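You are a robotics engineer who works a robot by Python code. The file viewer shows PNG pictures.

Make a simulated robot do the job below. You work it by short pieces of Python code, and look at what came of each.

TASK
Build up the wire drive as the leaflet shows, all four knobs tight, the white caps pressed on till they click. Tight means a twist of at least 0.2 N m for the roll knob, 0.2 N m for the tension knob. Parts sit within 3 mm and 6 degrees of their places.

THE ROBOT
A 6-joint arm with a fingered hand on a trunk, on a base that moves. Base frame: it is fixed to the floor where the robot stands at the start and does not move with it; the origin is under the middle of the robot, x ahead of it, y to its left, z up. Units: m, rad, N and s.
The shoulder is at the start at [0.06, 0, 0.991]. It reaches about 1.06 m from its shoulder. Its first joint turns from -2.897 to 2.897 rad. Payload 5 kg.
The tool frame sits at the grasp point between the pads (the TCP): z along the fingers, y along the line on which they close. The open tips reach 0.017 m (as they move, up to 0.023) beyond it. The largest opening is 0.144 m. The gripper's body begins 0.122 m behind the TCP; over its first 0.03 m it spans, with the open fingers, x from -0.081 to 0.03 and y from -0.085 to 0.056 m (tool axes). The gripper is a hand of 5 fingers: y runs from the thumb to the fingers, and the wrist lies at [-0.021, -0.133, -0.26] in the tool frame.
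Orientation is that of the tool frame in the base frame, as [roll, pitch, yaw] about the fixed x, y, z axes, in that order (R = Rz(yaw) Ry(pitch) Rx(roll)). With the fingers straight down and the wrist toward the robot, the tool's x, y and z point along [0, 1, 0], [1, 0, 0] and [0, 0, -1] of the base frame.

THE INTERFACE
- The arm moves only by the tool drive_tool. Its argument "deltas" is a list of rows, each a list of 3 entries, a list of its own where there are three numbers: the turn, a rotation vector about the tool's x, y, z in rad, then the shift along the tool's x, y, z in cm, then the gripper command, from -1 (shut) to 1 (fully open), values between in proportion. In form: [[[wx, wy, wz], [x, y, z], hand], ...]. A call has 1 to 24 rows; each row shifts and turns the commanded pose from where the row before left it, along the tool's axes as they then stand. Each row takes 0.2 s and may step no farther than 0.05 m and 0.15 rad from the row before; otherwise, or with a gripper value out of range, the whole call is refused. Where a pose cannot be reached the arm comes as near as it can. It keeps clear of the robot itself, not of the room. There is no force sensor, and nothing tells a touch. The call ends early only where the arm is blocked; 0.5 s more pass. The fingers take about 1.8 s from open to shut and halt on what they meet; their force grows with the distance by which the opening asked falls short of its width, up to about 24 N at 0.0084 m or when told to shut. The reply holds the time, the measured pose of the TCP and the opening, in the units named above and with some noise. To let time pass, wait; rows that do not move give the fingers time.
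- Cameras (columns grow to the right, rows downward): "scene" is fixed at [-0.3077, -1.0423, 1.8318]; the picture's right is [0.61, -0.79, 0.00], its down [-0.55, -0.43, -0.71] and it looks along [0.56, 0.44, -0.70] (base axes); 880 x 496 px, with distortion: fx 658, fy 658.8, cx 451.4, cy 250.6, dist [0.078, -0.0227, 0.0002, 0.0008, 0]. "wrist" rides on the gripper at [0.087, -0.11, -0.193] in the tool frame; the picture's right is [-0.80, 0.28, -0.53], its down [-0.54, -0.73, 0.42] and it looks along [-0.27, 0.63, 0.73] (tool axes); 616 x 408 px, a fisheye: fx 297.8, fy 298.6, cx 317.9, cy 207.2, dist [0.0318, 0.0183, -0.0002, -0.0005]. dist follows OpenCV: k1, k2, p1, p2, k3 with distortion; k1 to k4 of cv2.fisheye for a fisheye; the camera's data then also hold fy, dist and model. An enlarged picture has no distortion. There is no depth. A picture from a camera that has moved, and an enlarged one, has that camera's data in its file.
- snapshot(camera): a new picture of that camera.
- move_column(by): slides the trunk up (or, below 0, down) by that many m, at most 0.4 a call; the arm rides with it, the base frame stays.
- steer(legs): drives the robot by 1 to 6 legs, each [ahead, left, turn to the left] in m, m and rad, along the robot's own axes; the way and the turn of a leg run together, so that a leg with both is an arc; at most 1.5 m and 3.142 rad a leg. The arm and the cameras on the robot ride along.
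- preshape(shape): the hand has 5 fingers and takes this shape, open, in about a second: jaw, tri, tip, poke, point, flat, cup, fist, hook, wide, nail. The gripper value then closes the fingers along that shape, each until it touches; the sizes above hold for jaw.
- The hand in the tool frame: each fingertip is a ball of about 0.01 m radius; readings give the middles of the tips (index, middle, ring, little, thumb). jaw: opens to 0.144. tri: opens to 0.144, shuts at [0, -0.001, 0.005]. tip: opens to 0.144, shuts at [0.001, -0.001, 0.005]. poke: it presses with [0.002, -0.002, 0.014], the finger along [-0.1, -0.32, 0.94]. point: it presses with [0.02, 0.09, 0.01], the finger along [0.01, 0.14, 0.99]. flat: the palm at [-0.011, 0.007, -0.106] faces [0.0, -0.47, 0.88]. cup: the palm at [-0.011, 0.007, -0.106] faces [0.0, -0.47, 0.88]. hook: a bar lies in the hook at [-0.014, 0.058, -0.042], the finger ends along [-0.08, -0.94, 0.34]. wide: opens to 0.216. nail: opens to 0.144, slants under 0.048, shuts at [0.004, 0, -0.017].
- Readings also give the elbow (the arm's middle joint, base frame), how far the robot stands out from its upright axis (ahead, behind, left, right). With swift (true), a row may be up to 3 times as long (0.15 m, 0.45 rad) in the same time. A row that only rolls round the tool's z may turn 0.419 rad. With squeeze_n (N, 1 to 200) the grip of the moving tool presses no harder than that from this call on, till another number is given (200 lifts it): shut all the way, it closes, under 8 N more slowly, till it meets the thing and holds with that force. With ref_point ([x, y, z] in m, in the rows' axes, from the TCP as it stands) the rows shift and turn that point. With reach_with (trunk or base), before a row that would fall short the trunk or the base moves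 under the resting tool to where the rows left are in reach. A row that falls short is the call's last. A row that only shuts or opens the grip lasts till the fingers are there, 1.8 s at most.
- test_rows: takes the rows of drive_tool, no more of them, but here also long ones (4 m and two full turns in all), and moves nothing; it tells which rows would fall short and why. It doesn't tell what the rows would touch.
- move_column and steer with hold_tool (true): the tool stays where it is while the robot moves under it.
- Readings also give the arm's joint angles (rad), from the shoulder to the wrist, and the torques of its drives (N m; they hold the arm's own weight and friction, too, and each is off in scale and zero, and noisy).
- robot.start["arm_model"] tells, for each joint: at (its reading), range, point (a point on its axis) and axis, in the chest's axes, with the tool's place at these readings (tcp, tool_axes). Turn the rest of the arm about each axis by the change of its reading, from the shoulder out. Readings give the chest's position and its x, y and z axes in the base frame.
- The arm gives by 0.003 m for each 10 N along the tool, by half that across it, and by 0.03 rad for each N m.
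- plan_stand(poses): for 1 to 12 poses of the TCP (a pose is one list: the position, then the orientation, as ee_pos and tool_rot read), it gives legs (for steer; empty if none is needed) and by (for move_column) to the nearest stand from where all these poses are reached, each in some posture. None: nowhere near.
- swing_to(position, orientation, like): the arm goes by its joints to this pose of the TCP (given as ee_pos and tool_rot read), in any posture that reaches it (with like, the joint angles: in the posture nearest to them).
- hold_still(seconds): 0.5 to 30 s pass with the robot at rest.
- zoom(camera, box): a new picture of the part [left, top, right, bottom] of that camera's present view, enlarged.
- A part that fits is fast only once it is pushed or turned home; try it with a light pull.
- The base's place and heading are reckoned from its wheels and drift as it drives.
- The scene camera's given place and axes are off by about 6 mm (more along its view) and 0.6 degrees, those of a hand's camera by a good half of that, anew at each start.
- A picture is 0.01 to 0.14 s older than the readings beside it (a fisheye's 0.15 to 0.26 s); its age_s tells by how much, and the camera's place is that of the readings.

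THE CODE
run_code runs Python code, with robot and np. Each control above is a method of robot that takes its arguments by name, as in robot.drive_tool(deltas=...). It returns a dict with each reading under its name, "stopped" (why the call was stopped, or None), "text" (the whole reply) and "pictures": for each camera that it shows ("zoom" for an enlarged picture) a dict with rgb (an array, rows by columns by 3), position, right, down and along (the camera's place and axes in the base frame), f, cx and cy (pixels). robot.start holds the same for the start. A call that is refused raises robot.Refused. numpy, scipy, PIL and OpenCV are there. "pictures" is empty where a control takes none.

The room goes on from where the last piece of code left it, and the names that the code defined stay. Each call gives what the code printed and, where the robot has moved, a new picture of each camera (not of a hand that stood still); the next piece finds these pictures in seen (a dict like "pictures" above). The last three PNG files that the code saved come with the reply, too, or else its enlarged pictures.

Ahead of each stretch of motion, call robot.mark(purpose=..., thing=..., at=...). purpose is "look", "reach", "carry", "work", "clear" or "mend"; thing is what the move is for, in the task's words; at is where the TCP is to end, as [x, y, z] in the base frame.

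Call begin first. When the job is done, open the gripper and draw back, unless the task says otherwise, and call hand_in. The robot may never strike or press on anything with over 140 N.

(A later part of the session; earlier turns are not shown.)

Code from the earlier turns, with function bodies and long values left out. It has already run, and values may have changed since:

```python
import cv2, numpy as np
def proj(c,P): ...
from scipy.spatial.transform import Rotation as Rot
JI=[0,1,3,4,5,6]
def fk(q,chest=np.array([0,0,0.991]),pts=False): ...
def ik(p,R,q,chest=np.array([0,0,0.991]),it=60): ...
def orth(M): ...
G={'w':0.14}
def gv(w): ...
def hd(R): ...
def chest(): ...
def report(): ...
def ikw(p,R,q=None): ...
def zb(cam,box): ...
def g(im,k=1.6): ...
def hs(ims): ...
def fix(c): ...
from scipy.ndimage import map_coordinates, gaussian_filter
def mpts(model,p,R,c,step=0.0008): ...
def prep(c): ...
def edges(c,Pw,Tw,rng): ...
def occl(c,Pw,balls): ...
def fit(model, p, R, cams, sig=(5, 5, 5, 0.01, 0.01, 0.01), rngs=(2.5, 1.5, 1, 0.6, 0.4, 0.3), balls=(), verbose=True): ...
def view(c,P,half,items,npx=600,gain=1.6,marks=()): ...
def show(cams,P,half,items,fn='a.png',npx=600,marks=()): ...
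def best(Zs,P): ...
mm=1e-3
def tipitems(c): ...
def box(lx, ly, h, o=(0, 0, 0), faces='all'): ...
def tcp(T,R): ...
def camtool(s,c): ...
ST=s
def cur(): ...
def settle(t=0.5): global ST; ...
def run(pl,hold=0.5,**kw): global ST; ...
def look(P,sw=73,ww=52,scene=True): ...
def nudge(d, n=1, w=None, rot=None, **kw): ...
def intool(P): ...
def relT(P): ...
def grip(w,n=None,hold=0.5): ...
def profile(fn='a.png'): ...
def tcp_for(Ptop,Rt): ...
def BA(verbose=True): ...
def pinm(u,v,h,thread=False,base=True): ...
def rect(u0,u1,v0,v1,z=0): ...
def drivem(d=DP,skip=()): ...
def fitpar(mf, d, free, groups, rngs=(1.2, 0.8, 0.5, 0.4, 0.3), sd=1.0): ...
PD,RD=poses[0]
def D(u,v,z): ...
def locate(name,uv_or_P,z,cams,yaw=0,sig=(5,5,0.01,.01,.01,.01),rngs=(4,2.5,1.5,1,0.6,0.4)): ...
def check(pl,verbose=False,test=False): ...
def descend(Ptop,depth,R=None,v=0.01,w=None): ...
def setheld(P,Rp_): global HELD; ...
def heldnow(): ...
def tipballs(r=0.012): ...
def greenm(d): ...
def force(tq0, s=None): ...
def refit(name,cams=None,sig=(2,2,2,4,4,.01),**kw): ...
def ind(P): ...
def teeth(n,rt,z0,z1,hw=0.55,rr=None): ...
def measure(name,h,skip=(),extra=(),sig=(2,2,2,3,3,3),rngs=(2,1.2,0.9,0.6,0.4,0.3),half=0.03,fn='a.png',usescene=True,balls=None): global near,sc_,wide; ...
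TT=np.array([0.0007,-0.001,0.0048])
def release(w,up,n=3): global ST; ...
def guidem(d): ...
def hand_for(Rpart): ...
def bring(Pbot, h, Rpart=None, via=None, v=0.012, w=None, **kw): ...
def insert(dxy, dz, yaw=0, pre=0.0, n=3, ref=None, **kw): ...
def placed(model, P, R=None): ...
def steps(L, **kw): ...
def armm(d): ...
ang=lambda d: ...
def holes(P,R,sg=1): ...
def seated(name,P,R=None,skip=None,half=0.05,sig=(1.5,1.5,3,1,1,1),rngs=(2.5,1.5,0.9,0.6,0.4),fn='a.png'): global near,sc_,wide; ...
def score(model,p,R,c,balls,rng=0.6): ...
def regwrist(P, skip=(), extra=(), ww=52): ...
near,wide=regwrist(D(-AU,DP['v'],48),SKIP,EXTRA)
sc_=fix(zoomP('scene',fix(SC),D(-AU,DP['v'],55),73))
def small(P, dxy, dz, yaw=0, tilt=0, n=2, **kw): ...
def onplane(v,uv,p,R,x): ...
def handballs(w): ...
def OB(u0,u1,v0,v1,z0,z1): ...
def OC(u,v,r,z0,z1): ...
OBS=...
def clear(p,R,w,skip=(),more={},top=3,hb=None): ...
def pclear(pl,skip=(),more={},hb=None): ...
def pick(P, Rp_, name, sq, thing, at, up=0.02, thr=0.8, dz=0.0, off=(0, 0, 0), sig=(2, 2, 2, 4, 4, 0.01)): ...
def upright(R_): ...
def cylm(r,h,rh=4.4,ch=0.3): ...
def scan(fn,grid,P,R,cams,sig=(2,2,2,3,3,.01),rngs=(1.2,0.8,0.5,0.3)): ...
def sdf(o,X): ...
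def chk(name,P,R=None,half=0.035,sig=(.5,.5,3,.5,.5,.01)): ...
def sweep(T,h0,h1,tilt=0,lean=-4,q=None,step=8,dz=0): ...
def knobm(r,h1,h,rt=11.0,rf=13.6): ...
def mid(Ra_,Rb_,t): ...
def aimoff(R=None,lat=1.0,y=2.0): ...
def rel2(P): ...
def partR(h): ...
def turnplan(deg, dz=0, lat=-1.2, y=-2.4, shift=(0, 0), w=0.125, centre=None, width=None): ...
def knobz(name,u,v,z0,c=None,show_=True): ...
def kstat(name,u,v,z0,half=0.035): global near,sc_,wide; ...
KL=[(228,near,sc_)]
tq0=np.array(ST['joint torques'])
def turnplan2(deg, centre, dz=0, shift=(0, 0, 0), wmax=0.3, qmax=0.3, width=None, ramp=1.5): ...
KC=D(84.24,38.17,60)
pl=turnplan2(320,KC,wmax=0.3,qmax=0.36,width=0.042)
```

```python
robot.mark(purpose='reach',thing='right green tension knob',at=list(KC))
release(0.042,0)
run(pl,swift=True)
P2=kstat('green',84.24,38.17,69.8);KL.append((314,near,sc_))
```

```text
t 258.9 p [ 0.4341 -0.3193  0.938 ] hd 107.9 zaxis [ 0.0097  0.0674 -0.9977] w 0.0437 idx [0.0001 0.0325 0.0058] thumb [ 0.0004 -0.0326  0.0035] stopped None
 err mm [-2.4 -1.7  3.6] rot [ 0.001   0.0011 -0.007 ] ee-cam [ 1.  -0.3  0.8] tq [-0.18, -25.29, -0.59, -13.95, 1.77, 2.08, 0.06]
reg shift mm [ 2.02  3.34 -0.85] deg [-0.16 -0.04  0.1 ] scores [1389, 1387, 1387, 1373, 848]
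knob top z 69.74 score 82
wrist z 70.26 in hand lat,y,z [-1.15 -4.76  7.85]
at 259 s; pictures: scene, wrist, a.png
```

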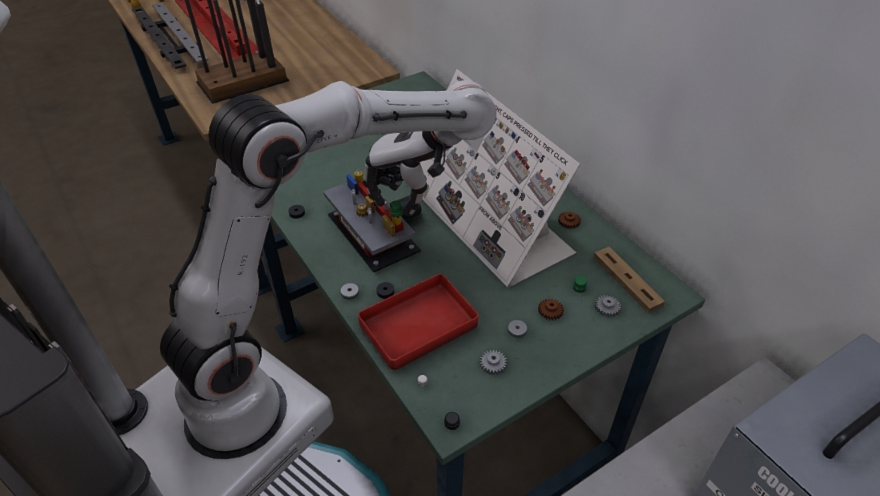

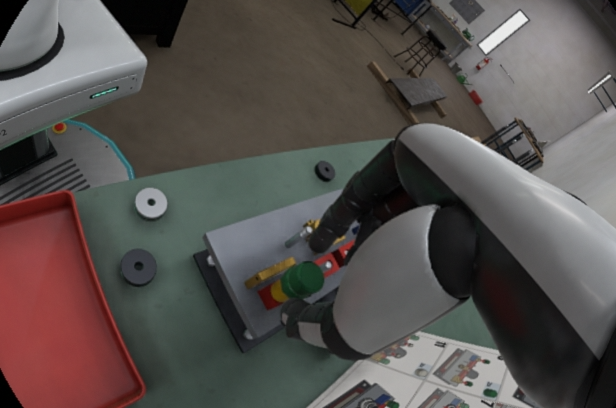

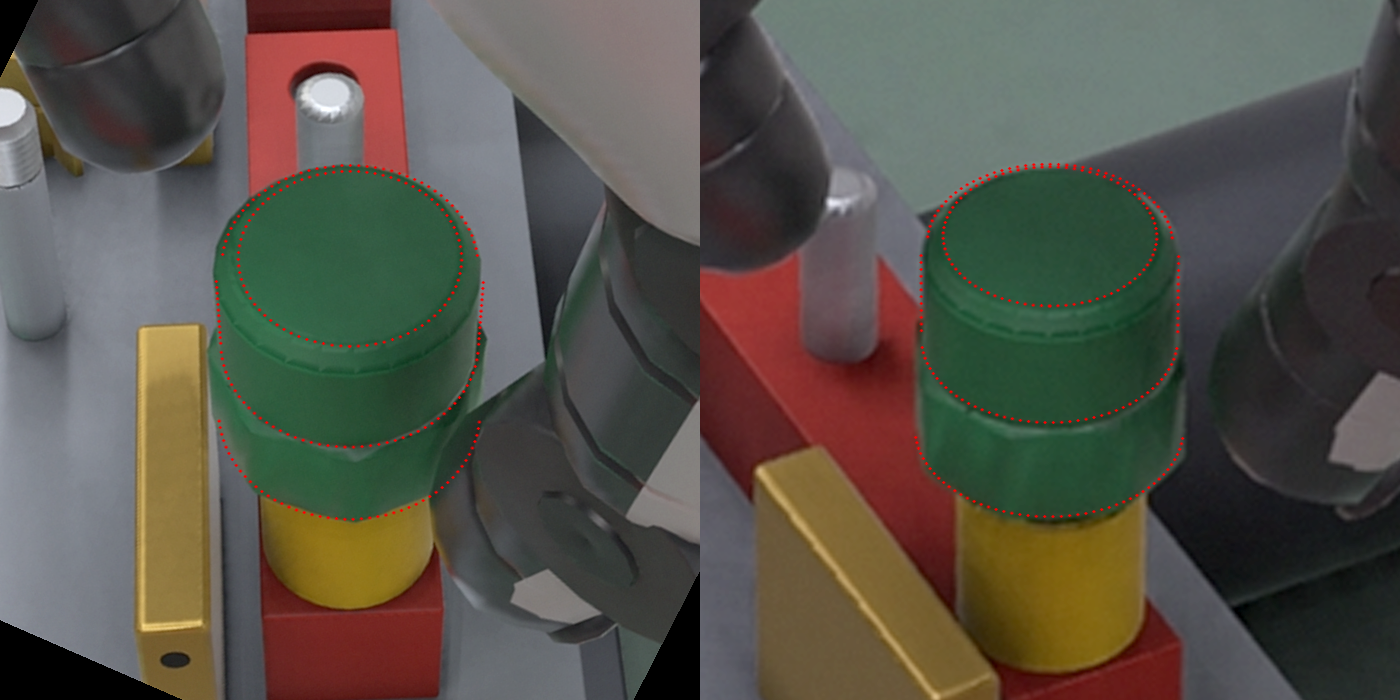

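```python
def regrip(P,depth,sq,lat=-1.2,y=-2.6):
    p,R=cur();r=rel2(P);d=aimoff(R,r[0]-lat,r[1]-y)+[0,0,(r[2]-depth)*mm];rows=[]
    if np.linalg.norm(d)>0.0009: rows.append([[0,0,0],(100*R.T@d).tolist(),gv(G['w'])])
    else: d=d*0
    rows.append([[0,0,0],[0,0,0],-1]);run(dict(rows=rows,P=[p+d],R=[R],w=0),hold=0,squeeze_n=sq)
def lobephase(c,u,v,ztop,h1=13.4,n=8,r=13.55):
    # phase (deg, drive axes, modulo 360/n) of the knob's lobes, from the bright step ring
    P=D(u,v,ztop-h1);cl=RD.T@(c['position']-P);a0=np.arctan2(cl[1],cl[0]);a=a0+np.radians(np.arange(-75,76,1.));im=prep(c).mean(-1);best_=None
    for dz in np.arange(-1.0,1.01,0.25):
        Pw=P+(np.c_[r*np.cos(a),r*np.sin(a),0*a+dz]*mm)@RD.T;uv=proj(c,Pw);val=map_coordinates(im,[uv[:,1],uv[:,0]],order=1);w=occl(c,Pw,tipballs(0.0115))*1.
        if w.sum()<45: continue
        val=val-gaussian_filter(val*w,20)/np.maximum(gaussian_filter(w,20),1e-3);z=(val*w*np.exp(1j*n*a)).sum()/w.sum()
        if best_ is None or abs(z)>abs(best_): best_=z
    return (round(np.degrees(np.angle(best_))/n%(360/n),1),round(abs(best_),4)) if best_ is not None else None
for k,a,b in KL: print(k,lobephase(a,84.24,38.17,70.2),lobephase(b,84.24,38.17,69.9))
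regrip(P2,9.5,12)
robot.mark(purpose='work',thing='right green tension knob',at=list(D(84.24,38.17,58)))
h0=hd(cur()[1]);pl=turnplan(-160,dz=-0.6);print(len(pl['rows']));run(pl)
P2=kstat('green',84.24,38.17,69.3);KL.append((474,near,sc_));print(lobephase(near,84.24,38.17,ind(P2)[2]),lobephase(sc_,84.24,38.17,ind(P2)[2]-.4),hd(cur()[1])-h0)
```

```text
228 (np.float64(29.0), np.float64(0.0413)) (np.float64(0.2), np.float64(0.1044))
314 None (np.float64(24.4), np.float64(0.0317))
314 None (np.float64(23.7), np.float64(0.0328))
314 (np.float64(43.9), np.float64(0.0605)) (np.float64(17.7), np.float64(0.0235))
t 260.7 p [ 0.4369 -0.3214  0.9359] hd 107.9 zaxis [ 0.0092  0.0651 -0.9978] w 0.0181 idx [0.0011 0.0176 0.0054] thumb [ 0.0002 -0.0213  0.0046] stopped None
 err mm [ 0.1 -3.4  0.5] rot [ 0.0006  0.0013 -0.002 ] ee-cam [-1.2 -0.1 -0. ] tq [0.4, -27.09, -0.55, -13.69, 1.69, 1.99, -0.01]
24
t 266.3 p [ 0.4395 -0.3241  0.935 ] hd -51.8 zaxis [ 0.0093 -0.0546 -0.9985] w 0.0189 idx [0.0011 0.0167 0.0044] thumb [-0.0007 -0.0238  0.0038] stopped None
 err mm [-1.4  2.1 -0.3] rot [0.0048 0.0008 0.0047] ee-cam [-1.1  0.   1.5] tq [0.3, -18.8, -0.26, -18.29, -3.23, -1.98, 0.41]
reg shift mm [ 2.68 -0.96 -0.15] deg [-0.01  0.35 -0.02] scores [1429, 1427, 1420, 1399, 1181]
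knob top z 69.04 score 58
wrist z 69.73 in hand lat,y,z [-0.96 -4.78  9.55]
(np.float64(28.7), np.float64(0.026)) (np.float64(16.3), np.float64(0.051)) -159.73816305002202
at 266 s; pictures: scene, wrist, a.png
```

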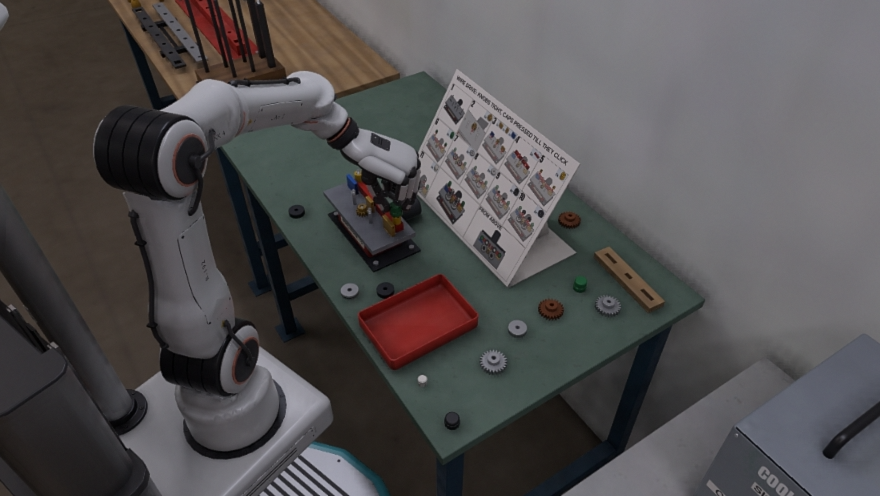

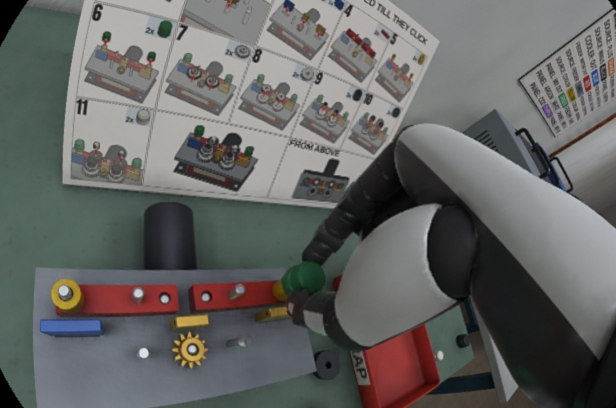

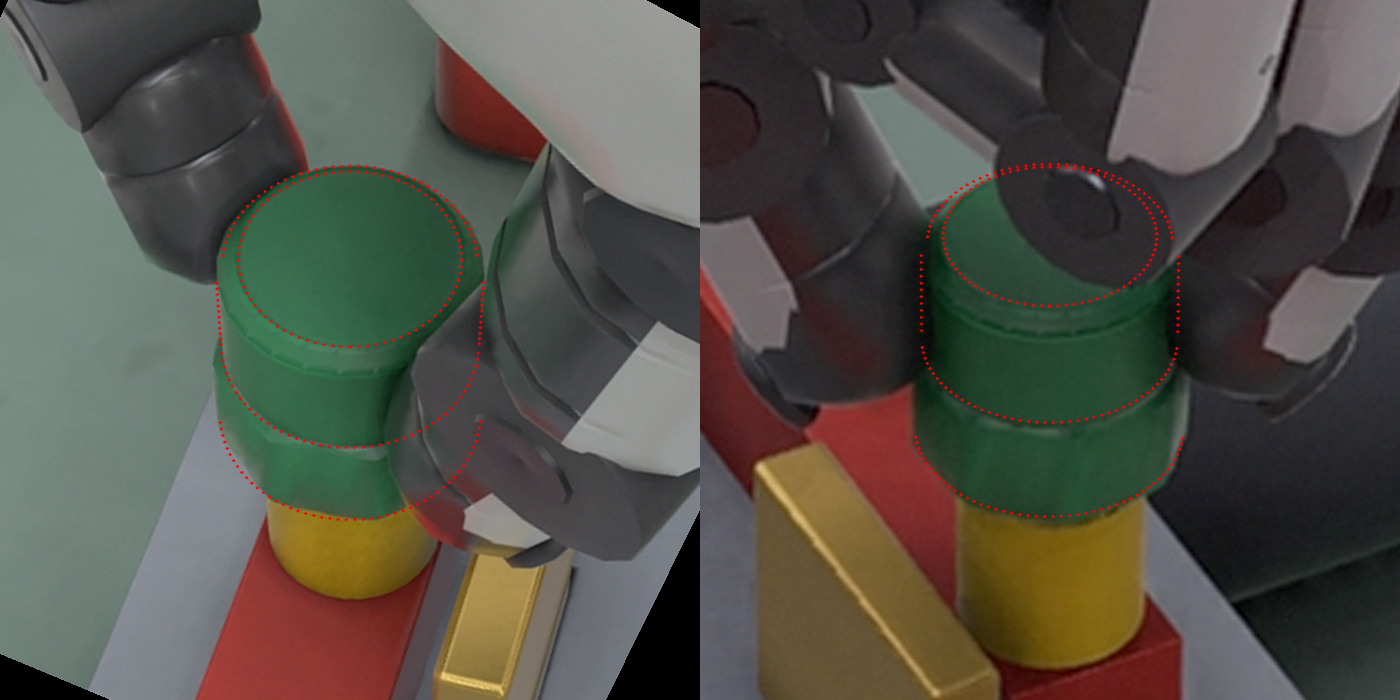

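```python
AM=robot.start['arm_model'];print(JI)
def mkR(h,z):
    z=np.array(z,float);z/=np.linalg.norm(z);e=np.array([np.cos(np.radians(h)),np.sin(np.radians(h)),0]);y=e+np.array([0,0,1])*(-(e@z)/z[2]);y/=np.linalg.norm(y);return np.c_[np.cross(y,z),y,z]
raw=[((0.4373,-0.7613,0.8204),44.7,(0.1011,0.0045,-0.9949),[-0.02,-33.41,-0.52,-13.38,1.95,1.67,-0.02]),
((0.4369,-0.7593,0.8408),44.6,(0.1009,0.0066,-0.9949),[-0.27,-33.53,-0.53,-14.03,2.07,1.8,0.01]),
((0.4822,-0.1988,0.9436),-20.9,(0.0437,-0.0886,-0.9951),[-0.29,-22.02,-0.49,-16.03,-2.18,-0.81,0.07]),
((0.4804,-0.194,0.9403),-19.9,(0.0503,-0.0954,-0.9942),[0.13,-22.33,-0.61,-16.12,-2.02,-0.75,0.03]),
((0.478,-0.1942,0.9382),-16.1,(-0.003,-0.2859,-0.9583),[-0.02,-22.68,-0.51,-15.42,-2.34,-0.49,0.06]),
((0.4761,-0.0768,0.8545),-14.8,(-0.0177,-0.3102,-0.9505),[-0.12,-30.26,-0.46,-13.85,-2.25,-0.07,0.03]),
((0.4782,-0.0758,0.8385),-14.7,(-0.0166,-0.3097,-0.9507),[0.05,-29.55,-0.63,-14.16,-2.3,0.06,0.04]),
((0.4886,-0.1584,0.946),-14.7,(-0.0317,-0.3024,-0.9527),[-0.25,-25.34,-0.38,-15.46,-2.4,-0.53,-0.01]),
((0.4929,-0.1595,0.9381),-14.7,(-0.0336,-0.3017,-0.9528),[-0.39,-26.35,-0.76,-15.32,-2.35,-0.55,0.12]),
((0.4706,-0.5007,0.8511),-34.4,(-0.0247,-0.1437,-0.9893),[-0.03,-20.08,-0.41,-14.41,-1.34,-0.37,0.03]),
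((0.4763,-0.4939,0.8214),-34.4,(-0.023,-0.1464,-0.989),[-0.07,-22.15,-0.31,-13.34,-1.35,-0.05,0.0]),
((0.4741,-0.4938,0.8403),-34.4,(-0.0232,-0.1448,-0.9892),[-0.12,-20.86,-0.33,-14.22,-1.41,-0.23,0.01]),
((0.4422,-0.3219,0.9434),-34.5,(-0.0284,-0.1529,-0.9878),[-0.27,-18.44,-0.55,-15.36,-2.22,-0.64,0.03]),
((0.4416,-0.3205,0.9397),-34.3,(-0.0279,-0.1524,-0.9879),[0.1,-17.7,-0.57,-15.26,-2.18,-0.54,0.02]),
((0.4912,-0.4329,0.8601),49.6,(0.0425,0.0557,-0.9975),[0.01,-25.79,-0.31,-13.52,1.68,1.13,0.0]),
((0.4952,-0.4291,0.8218),49.7,(0.0401,0.057,-0.9976),[-0.03,-26.63,-0.59,-13.17,1.59,1.29,-0.01]),
((0.4951,-0.4303,0.843),49.7,(0.0405,0.0588,-0.9974),[0.12,-25.46,-0.63,-13.47,1.67,1.22,-0.04]),
((0.4361,-0.3165,0.9414),101.8,(-0.0024,0.0679,-0.9977),[0.21,-26.28,-0.44,-13.55,1.84,2.03,-0.01]),
((0.4359,-0.3197,0.9406),101.8,(-0.002,0.0669,-0.9978),[-0.26,-25.76,-0.63,-13.84,1.9,1.99,0.02]),
((0.4341,-0.3193,0.938),107.9,(0.0097,0.0674,-0.9977),[-0.18,-25.29,-0.59,-13.95,1.77,2.08,0.06])]
FREE=[]
for p_,h_,z_,t_ in raw:
    q0=np.array([0.3,0.3,0,1.8,0.5,1.3,-2.2]) if h_>20 else np.array([-0.3,0.1,0,2,-1.1,1,1.2])
    FREE.append((ikw(np.array(p_),mkR(h_,z_),q0)[0],np.array(t_)))
def greg(q):
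    Rk=np.eye(3);Rs=[];As=[]
    for j in JI:
        a=np.array(AM['axis'][j]);a/=np.linalg.norm(a);As.append(Rk@a);Rk=Rk@Rot.from_rotvec(a*(q[j]-AM['at'][j])).as_matrix();Rs.append(Rk)
    Y=np.zeros((6,18+6));gz=np.array([0,0,1.])
    for j in range(6):
        for k in range(j,6): Y[j,3*k:3*k+3]=Rs[k].T@np.cross(gz,As[j])
        Y[j,18+j]=1
    return Y
SG=np.array([0.2,0.6,0.3,0.08,0.08,0.04])
def gfit():
    global GX
    Y=np.vstack([greg(q)/SG[:,None] for q,t in FREE]);b=np.concatenate([t[JI]/SG for q,t in FREE])
    pr=np.diag(1/np.r_[[30]*6,[20]*3,[3]*9,[1,3,2,.5,.5,.1]])
    GX=np.linalg.lstsq(np.vstack([Y,pr]),np.r_[b,np.zeros(24)],rcond=None)[0]
    r=np.array([t[JI]-greg(q)@GX for q,t in FREE]);print('rms',r.std(0).round(2))
gfit()
def wrench(s=None,C=None,tq=None,q=None):
    # outside force (drive axes) and twist about the upright, at the pinch
    s=ST if s is None else s;q=np.array(s['joint angles']) if q is None else q;tq=np.array(s['joint torques']) if tq is None else np.array(tq)
    p,R,P,A=fk(q,np.zeros(3),True);p=p+R@(TT+[-0.001,-0.0025,0]);cp,cR=chest()
    J=np.c_[np.cross(A,p-P),A[:,2]];dt=tq[JI]-greg(q)@GX
    x=-np.linalg.lstsq(J/SG[:,None],dt/SG,rcond=None)[0];cov=np.linalg.inv((J/SG[:,None]).T@(J/SG[:,None]))
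    print('F uvz',(RD.T@cR@x[:3]).round(1),'twist %.2f +- %.2f'%(x[3],np.sqrt(cov[3,3])),'res',((dt+J@x)/SG).round(1));return RD.T@cR@x[:3],x[3]
wrench()
for p_,h_,z_,t_,q0 in [((0.4377,-0.3231,0.9355),14.4,(0.0522,0.0012,-0.9986),[0.99,-13.34,-0.44,-16.37,0.04,-2.59,-0.08],[0.01,-0.2,0,2.26,0.26,0.48,-0.67]),
 ((0.4369,-0.325,0.935),-125.8,(-0.0509,-0.0306,-0.9982),[3.17,-25.49,-0.43,-10.47,-2.77,-0.37,0.21],[-0.32,0.45,0,1.49,-1.21,2.26,1.74]),
 ((0.4354,-0.321,0.9349),148.2,(-0.0274,0.0565,-0.998),[0.34,-27.56,-0.22,-9.82,0.47,2.08,0.17],[0.02,0.54,0,1.34,-0.52,2.38,2.76]),
 ((0.434,-0.3221,0.9356),148.2,(-0.0314,0.0557,-0.998),[0.5,-32.15,-0.18,-12.08,0.77,3.3,0.35],[0.02,0.54,0,1.34,-0.52,2.38,2.76])]:
    wrench(q=ikw(np.array(p_),mkR(h_,z_),np.array(q0))[0],tq=t_)
```

```text
[0, 1, 3, 4, 5, 6]
rms [0.16 0.5  0.2  0.05 0.04 0.03]
F uvz [ 2.9 -7.4  0. ] twist -0.02 +- 0.04 res [ 1.   0.3 -1.1  0.9 -0.2 -0.4]
F uvz [ 0.4 -5.7  4.7] twist 0.08 +- 0.05 res [ 0.4 -0.1  0.2  0.7  0.  -0.3]
F uvz [-6.8 -2.1  5.2] twist -0.08 +- 0.05 res [-0.5 -0.1  0.4 -0.3 -0.   0.2]
F uvz [-2.2  4.1  5.2] twist 0.02 +- 0.07 res [ 1.3 -0.4  0.9  0.7  0.1 -0.5]
F uvz [-3.3  5.2 -4.5] twist -0.02 +- 0.07 res [ 0.8 -0.4  0.6  0.5 -0.  -0.3]
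at 266 s; pictures: none, as the robot has not moved
```

```python
KLAT,KY=-0.1,-0.7
def stroke(deg,dz,F=None,k=2.6,swift=False,**kw):
    F=np.zeros(3) if F is None else F
    pl=turnplan(deg,dz=dz,lat=KLAT,y=KY,shift=tuple(F[:2]/k),**kw);run(pl);return wrench()
F,tw=stroke(-160,-0.7,np.array([2.9,-7.4,0]))
P2=kstat('green',84.24,38.17,68.9);KL.append((634,near,sc_))
```

```text
t 272.1 p [ 0.4364 -0.3219  0.9366] hd 148.1 zaxis [-0.0169  0.0468 -0.9988] w 0.018 idx [0.0006 0.0199 0.0063] thumb [ 0.0008 -0.021   0.0035] stopped None
 err mm [-1.1  0.8  2.4] rot [-0.0086 -0.0087 -0.0018] ee-cam [ 0.5 -0.6 -0.6] tq [2.31, -30.99, -0.38, -13.58, -0.05, 1.55, 0.14]
F uvz [-4.1 -1.5 -2. ] twist -0.04 +- 0.06 res [ 1.4 -0.1  0.7  0.7  0.2 -0.5]
reg shift mm [ 0.23  2.01 -1.27] deg [0.16 0.18 0.16] scores [805, 805, 795, 689, 278]
knob top z 68.61 score 81
wrist z 69.18 in hand lat,y,z [-0.58 -1.24  8.53]
at 272 s; pictures: scene, wrist, a.png
```

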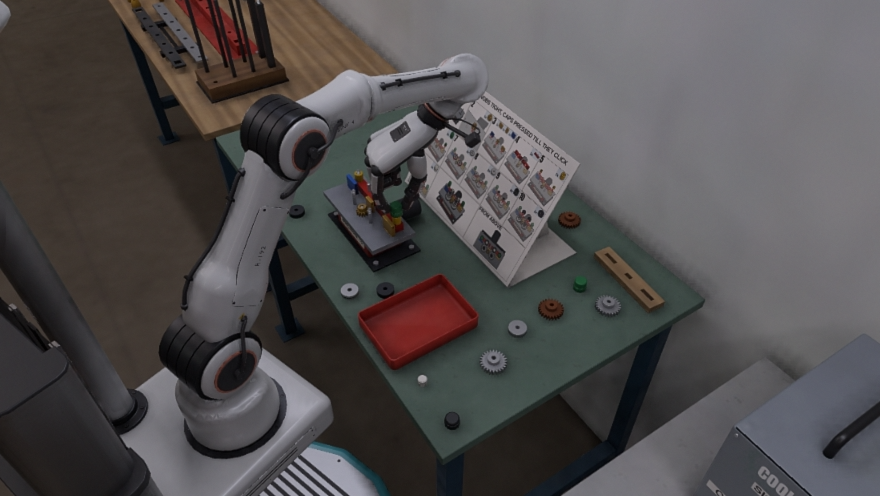

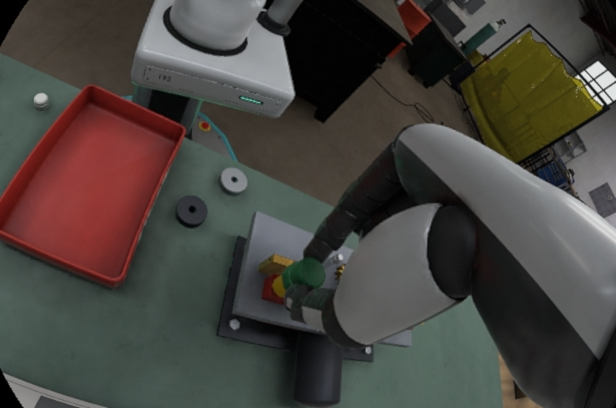

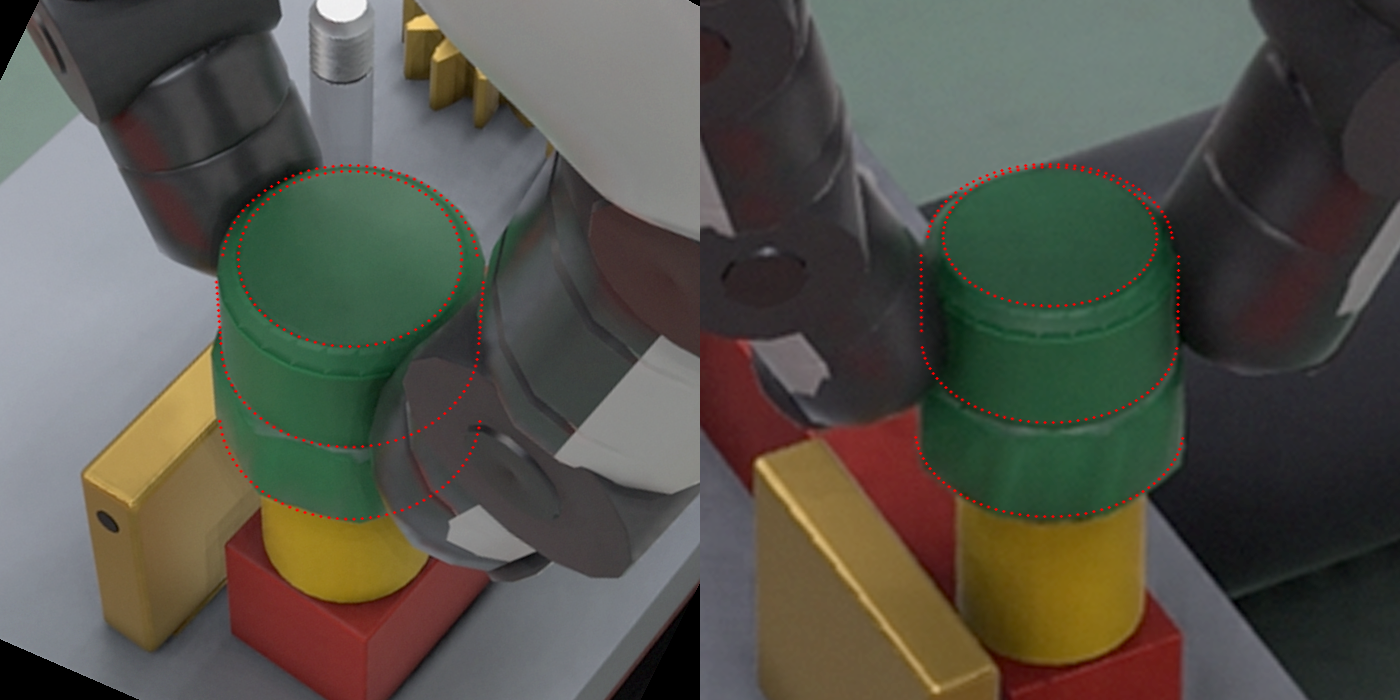

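```python
def kcentre():
    p,R=cur();return p+R@TT+aimoff(R,KLAT,KY)
def back(deg,F,dz,thing,width=0.042,k=2.6):
    C=kcentre();robot.mark(purpose='reach',thing=thing,at=list(C))
    pl=turnplan2(deg,C,dz=dz,shift=(F[0]/k,F[1]/k,0),wmax=0.3,qmax=0.36,width=width);assert len(pl['rows'])<=24
    release(width,0);run(pl,swift=True,hold=0)
def fwd(deg,dz,sq,thing,wmax=0.29,hold=0.5):
    C=kcentre();robot.mark(purpose='work',thing=thing,at=list(C))
    pl=turnplan2(deg,C,dz=dz,wmax=wmax,qmax=0.36,width=0);assert len(pl['rows'])<=24
    global ST
    ST=robot.drive_tool(deltas=[[[0,0,0],[0,0,0],-1]],squeeze_n=sq);G['w']=0
    print('closed:',ST['opening'] if 'opening' in ST else '',end=' ');wrench()
    run(pl,swift=True,hold=hold);return wrench()
TH='right green tension knob'
back(320,F,-1.5,TH);wrench()
F,tw=fwd(-320,-1.1,12,TH,wmax=0.3)
P2=kstat('green',84.24,38.17,68.0);KL.append((954,near,sc_))
```

```text
t 279.5 p [ 0.437  -0.3199  0.9352] hd 108.2 zaxis [ 0.0169  0.0484 -0.9987] w 0.043 idx [0.0004 0.0319 0.0059] thumb [-0.0001 -0.0332  0.0042] stopped None
 err mm [-0.6 -2.   1.4] rot [-0.0021 -0.0026 -0.001 ] ee-cam [-0.  -0.5 -0.7] tq [0.42, -26.11, -0.63, -13.1, 1.79, 2.01, -0.07]
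F uvz [-0.2  0.   0.1] twist -0.05 +- 0.06 res [ 2.3  0.4  1.8  1.3  0.5 -1. ]
closed:  F uvz [-2.  -0.7 -0.3] twist 0.01 +- 0.06 res [ 1.1  0.7  0.6  0.6  0.3 -0.5]
t 287.0 p [ 0.4351 -0.3216  0.9332] hd 148.4 zaxis [-0.0141  0.0487 -0.9987] w 0.0172 idx [0.0013 0.0184 0.0065] thumb [ 0.0007 -0.022   0.004 ] stopped None
 err mm [-0.9 -1.3 -0.9] rot [-0.0008 -0.0028  0.0031] ee-cam [1.4 1.  1.6] tq [2.2, -30.18, -0.27, -11.15, -0.28, 1.92, 0.36]
F uvz [-5.5  2.4  0.7] twist 0.04 +- 0.06 res [ 1.4 -1.4  1.5  0.9 -0.2 -0.5]
reg shift mm [ 0.88  2.76 -0.03] deg [0.24 0.22 0.04] scores [835, 835, 835, 281, 252]
knob top z 67.43 score 76
wrist z 67.94 in hand lat,y,z [ 0.01 -2.38  9.42]
at 287 s; pictures: scene, wrist, a.png
```

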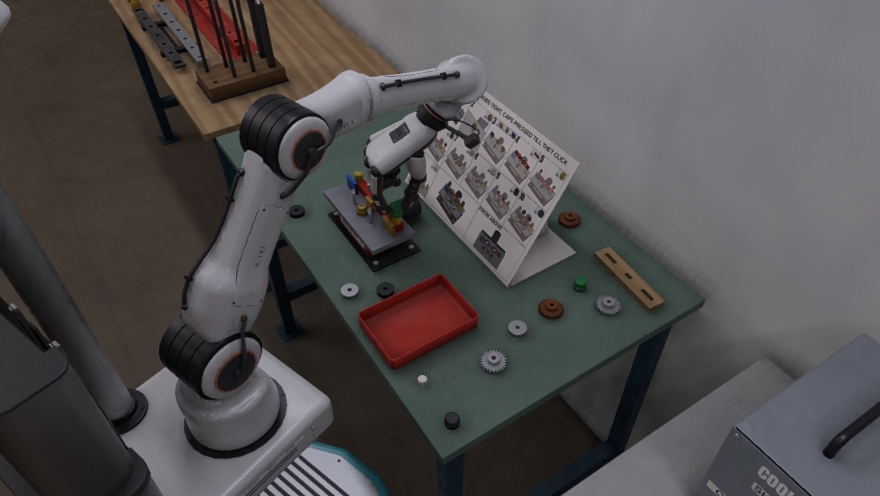

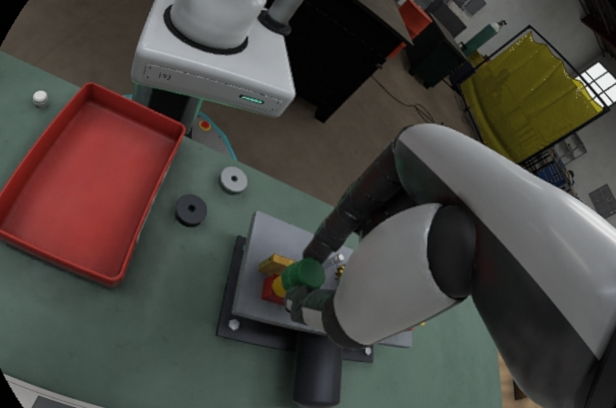

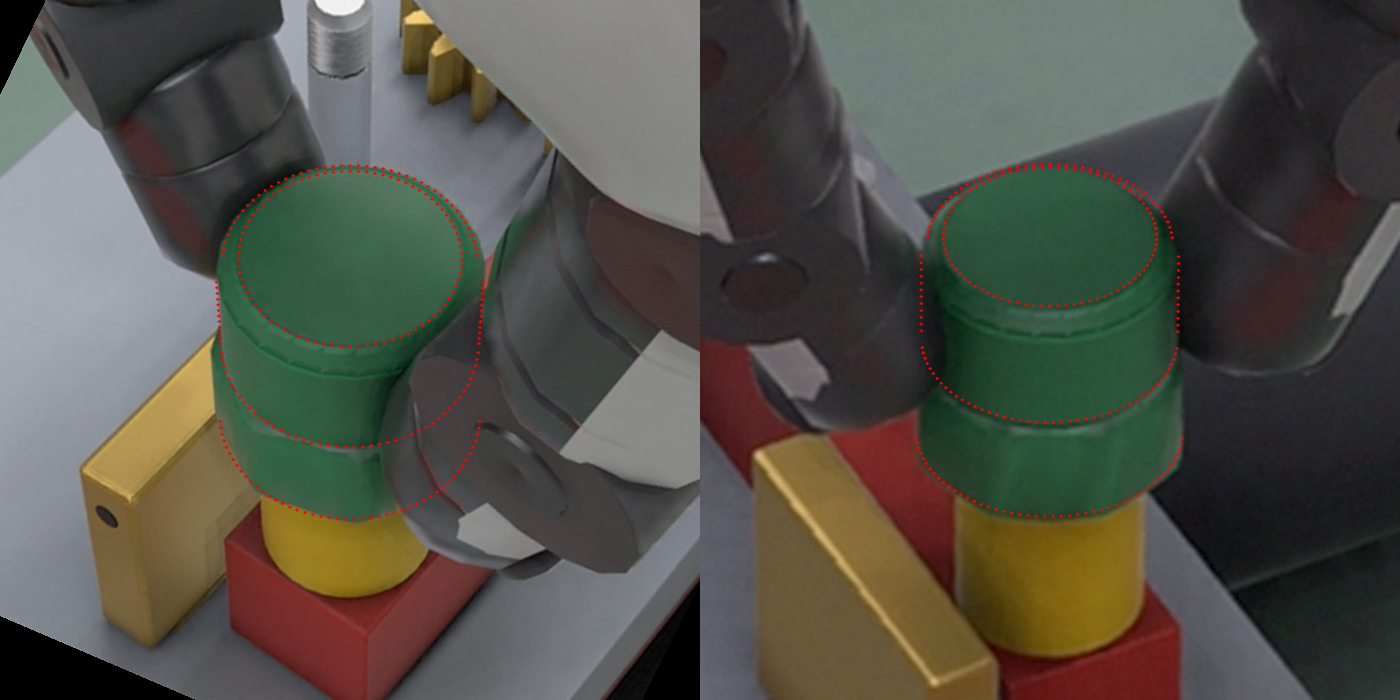

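```python
def turnplan2(deg,centre,dz=0,shift=(0,0,0),wmax=0.3,qmax=0.3,width=None,ramp=1.5,drift=(0,0)):
    # turn about the upright through centre, with rows spaced so that no joint has to hurry
    p,R=cur();C=np.array(centre);cp,cR=chest();q=np.array(ST['joint angles']);N=int(abs(deg)/2)+2;ts=np.linspace(0,1,N);cost=[0]
    def pose(t):
        Q=Rot.from_rotvec(RD[:,2]*np.radians(deg)*t).as_matrix();k=min(1,t*abs(deg)/15)
        return C+Q@(p-C)+RD@(np.array(shift)*k+np.array([drift[0],drift[1],dz])*t)*mm,Q@R
    for t in ts[1:]:
        a,b=pose(t);q2,e,sv=ik(cR.T@(a-cp),cR.T@b,q,np.zeros(3));cost.append(max(np.abs(q2-q).max()/qmax if t>ts[1] else 0,abs(np.radians(deg))/(N-1)/wmax));q=q2
    s=np.cumsum(cost);n=min(24,max(2,int(np.ceil(s[-1]+ramp))));k=np.arange(n)+0.5;sp=np.minimum(1,np.minimum(k,n-k)/ramp);tt=np.interp(np.r_[0,np.cumsum(sp/sp.sum())]*s[-1],s,ts)
    PP,RM=zip(*[pose(t) for t in tt]);wd=G['w'] if width is None else width
    rows=[[Rot.from_matrix(RM[i].T@RM[i+1]).as_rotvec().round(6).tolist(),(100*RM[i].T@(PP[i+1]-PP[i])).round(4).tolist(),gv(wd)] for i in range(n)]
    return dict(rows=rows,P=np.array(PP),R=np.array(RM),w=wd)
def back(deg,F,dz,thing,width=0.042,k=2.6,drift=(0,0)):
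    C=kcentre();robot.mark(purpose='reach',thing=thing,at=list(C))
    pl=turnplan2(deg,C,dz=dz,shift=(F[0]/k,F[1]/k,0),wmax=0.3,qmax=0.36,width=width,drift=drift)
    release(width,0);run(pl,swift=True,hold=0)
def fwd(deg,dz,sq,thing,wmax=0.3,hold=0.5,drift=(0,0),k=2.6):
    global ST
    robot.mark(purpose='work',thing=thing,at=list(kcentre()))
    ST=robot.drive_tool(deltas=[[[0,0,0],[0,0,0],-1]],squeeze_n=sq);G['w']=0
    print('closed:',end=' ');F,_=wrench();F=F*np.clip(np.linalg.norm(F[:2])-1,0,1)
    pl=turnplan2(deg,kcentre(),dz=dz,wmax=wmax,qmax=0.36,width=0,drift=drift,shift=(F[0]/k,F[1]/k,0))
    run(pl,swift=True,hold=hold);return wrench()
back(320,F,0,TH,drift=(0.8,-0.4))
F,tw=fwd(-320,-1.1,12,TH,drift=(-1.2,0.6))
P2=kstat('green',84.24,38.17,66.8);KL.append((1274,near,sc_))
```

```text
t 294.1 p [ 0.4372 -0.3207  0.9343] hd 108.3 zaxis [ 0.0206  0.0505 -0.9985] w 0.0449 idx [-0.0004  0.0319  0.0066] thumb [-0.0001 -0.0327  0.0048] stopped None
 err mm [-0.7 -3.3  1.1] rot [-0.0012 -0.0024 -0.0018] ee-cam [ 0.1  0.2 -0.9] tq [-0.29, -25.76, -0.56, -13.77, 1.69, 2.07, 0.0]
closed: F uvz [1.2 1.1 1.5] twist 0.02 +- 0.06 res [-0.7 -1.4  0.2 -0.3 -0.4  0.3]
t 301.6 p [ 0.4384 -0.3205  0.9325] hd 148.6 zaxis [-0.0188  0.0557 -0.9983] w 0.0202 idx [0.0008 0.0199 0.0053] thumb [ 0.0015 -0.0213  0.0037] stopped None
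 err mm [ 1.1  0.  -0.8] rot [0.0022 0.0033 0.0054] ee-cam [-0.9 -0.7  0.9] tq [-0.18, -30.19, -0.41, -13.18, 1.12, 1.65, -0.11]
F uvz [ 0.9 -1.7  1.5] twist -0.02 +- 0.06 res [-0.1 -1.   0.5  0.1 -0.3  0.1]
reg shift mm [-0.58  2.4  -0.93] deg [0.13 0.2  0.02] scores [836, 536, 485, 298, 289]
knob top z 66.43 score 98
wrist z 66.84 in hand lat,y,z [ 1.62 -1.18 10.01]
at 302 s; pictures: scene, wrist, a.png
```

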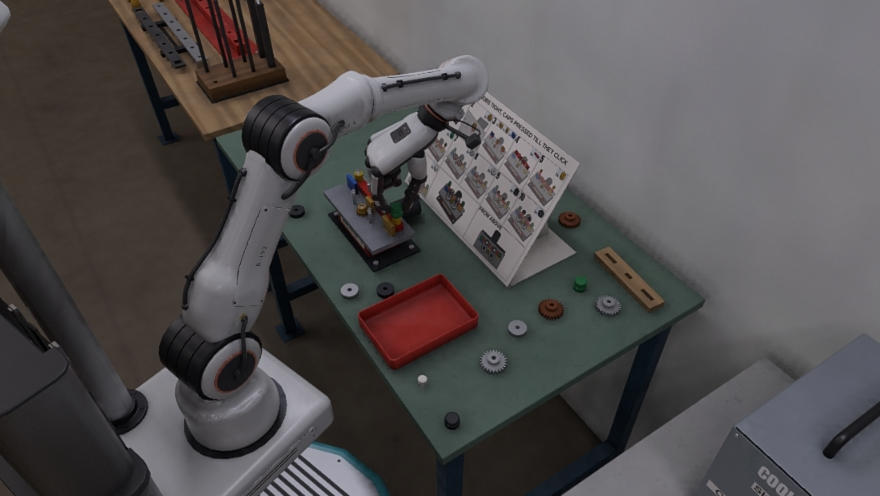

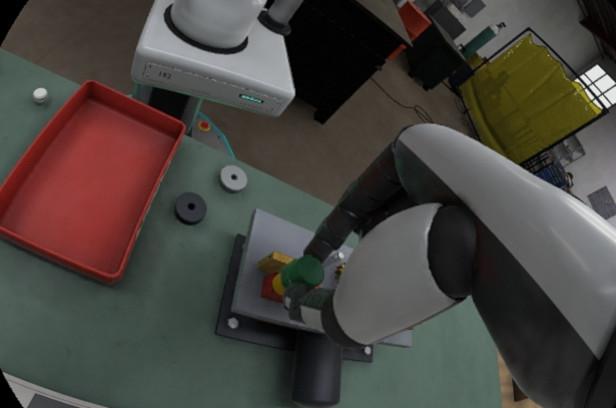

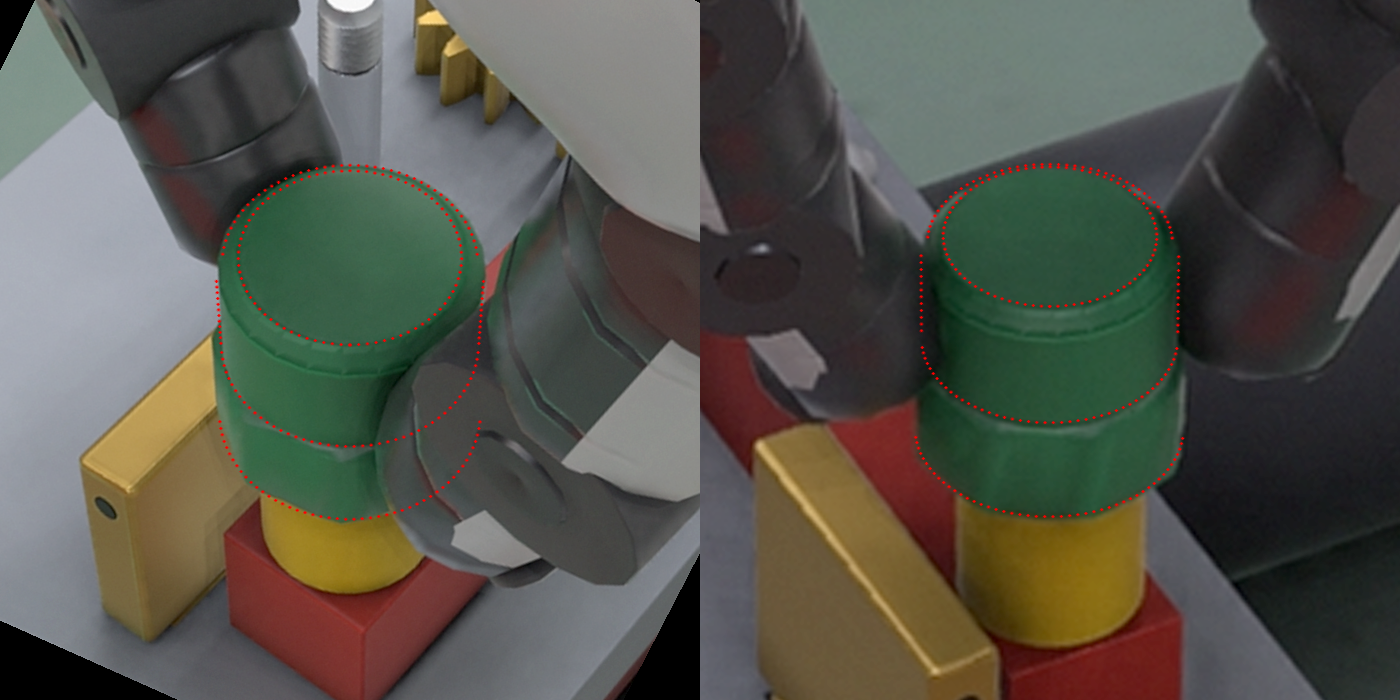

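```python
def recentre(P,F=None,lat=-1.0,y=-2.2):
    # shift (drive axes, mm) that puts the knob in the middle of the pinch, written as the force that back() expects
    r=rel2(P);d=RD.T@aimoff(cur()[1],r[0]-lat,r[1]-y)/mm
    return d*2.6+(0 if F is None else 0.45*np.r_[F[:2],0])
back(320,recentre(P2,F),0,TH,drift=(0.8,-0.4))
F,tw=fwd(-190,-0.6,12,TH,drift=(-0.7,0.4))
P2=kstat('green',84.24,38.17,66.2);KL.append((1464,near,sc_))
```

```text
t 308.6 p [ 0.4366 -0.3205  0.9309] hd 108.6 zaxis [ 0.0313  0.0539 -0.9981] w 0.0436 idx [-0.0002  0.0322  0.0063] thumb [-0.0002 -0.0327  0.0043] stopped None
 err mm [ 0.9 -0.4 -0.7] rot [-0.0046 -0.0132 -0.0018] ee-cam [-0.8 -2.  -0.7] tq [-0.58, -25.97, -0.32, -13.6, 1.71, 2.05, 0.06]
closed: F uvz [-2.  -1.7 -0.6] twist -0.03 +- 0.06 res [ 0.4  0.7 -0.1  0.1  0.2 -0.2]
t 314.7 p [ 0.4385 -0.3236  0.9316] hd -81.9 zaxis [-0.0453 -0.0459 -0.9979] w 0.0202 idx [0.0007 0.018  0.0053] thumb [ 0.0002 -0.023   0.0038] stopped None
 err mm [ 1.7 -1.5  1.3] rot [-0.0045  0.0023 -0.0088] ee-cam [-1.8  0.5 -0.2] tq [-0.54, -22.97, -0.48, -12.69, -1.55, 1.08, -0.25]
F uvz [-1.   4.7 -1.4] twist 0.01 +- 0.04 res [ 0.2  0.7 -0.6  0.1  0.1 -0.2]
reg shift mm [ 0.76 -1.23 -3.03] deg [ 0.29  0.6  -0.05] scores [1279, 1277, 1273, 969, 916]
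knob top z 65.54 score 57
wrist z 65.33 in hand lat,y,z [-0.73 -3.17 11.52]
at 315 s; pictures: scene, wrist, a.png
```

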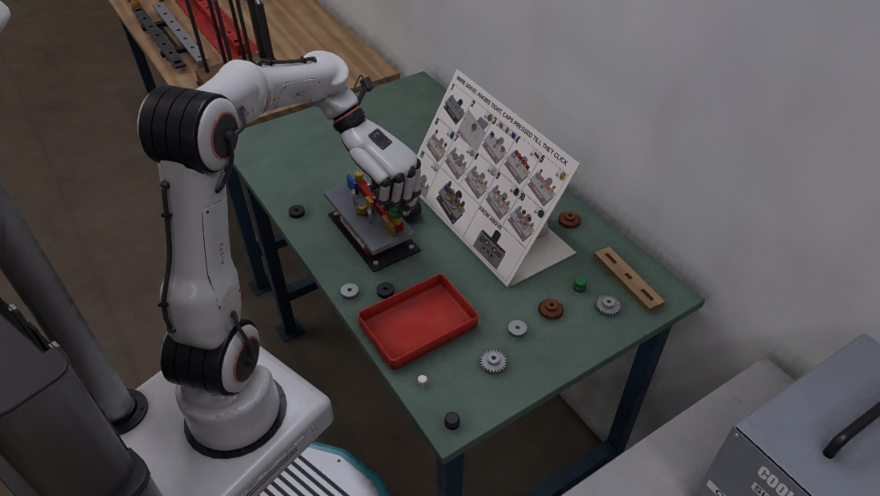

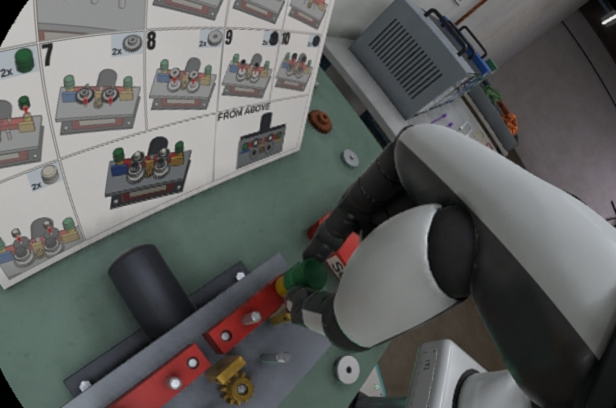

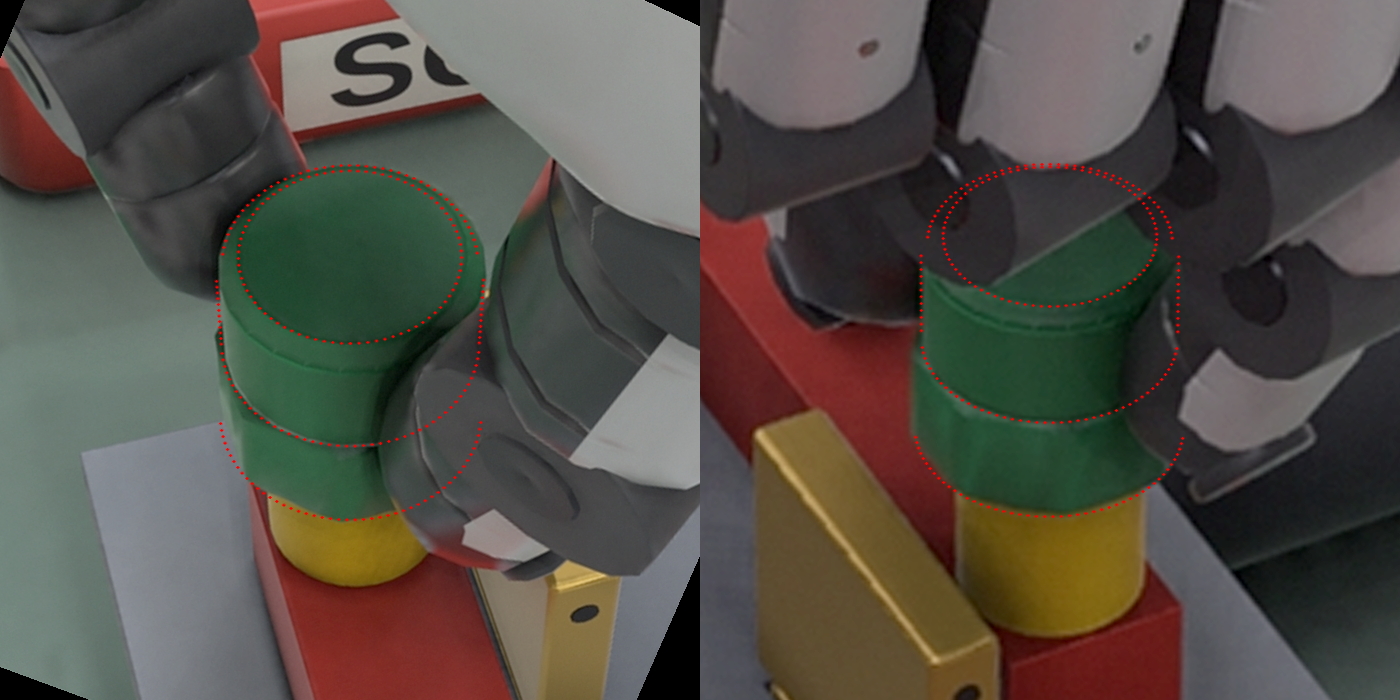

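```python
pl=turnplan2(-130,kcentre(),dz=-0.2,wmax=0.25,qmax=0.3,shift=(F[0]/2.6,F[1]/2.6,0),drift=(-0.5,0));run(pl,swift=True);F,tw=wrench()
P2=kstat('green',84.24,38.17,65.7);KL.append((1594,near,sc_))
```

```text
t 317.8 p [ 0.4372 -0.3142  0.9308] hd 148.2 zaxis [-0.0007  0.0757 -0.9971] w 0.0188 idx [0.0007 0.0163 0.0052] thumb [-0.005  -0.021   0.0035] stopped None
 err mm [-3.   7.8  2.4] rot [0.0032 0.0006 0.0018] ee-cam [ 0.9 -0.8  1.3] tq [6.23, -30.91, -0.49, -12.01, -2.12, 1.09, 0.69]
F uvz [-12.4  -0.5  -2.1] twist 0.11 +- 0.06 res [ 2.8 -0.6  1.9  1.5  0.2 -1.1]
reg shift mm [ 0.21  1.34 -0.96] deg [0.03 0.18 0.15] scores [858, 858, 640, 627, 316]
knob top z 65.46 score 98
wrist z 66.12 in hand lat,y,z [ 5.97 -4.31 11.02]
at 318 s; pictures: scene, wrist, a.png
```

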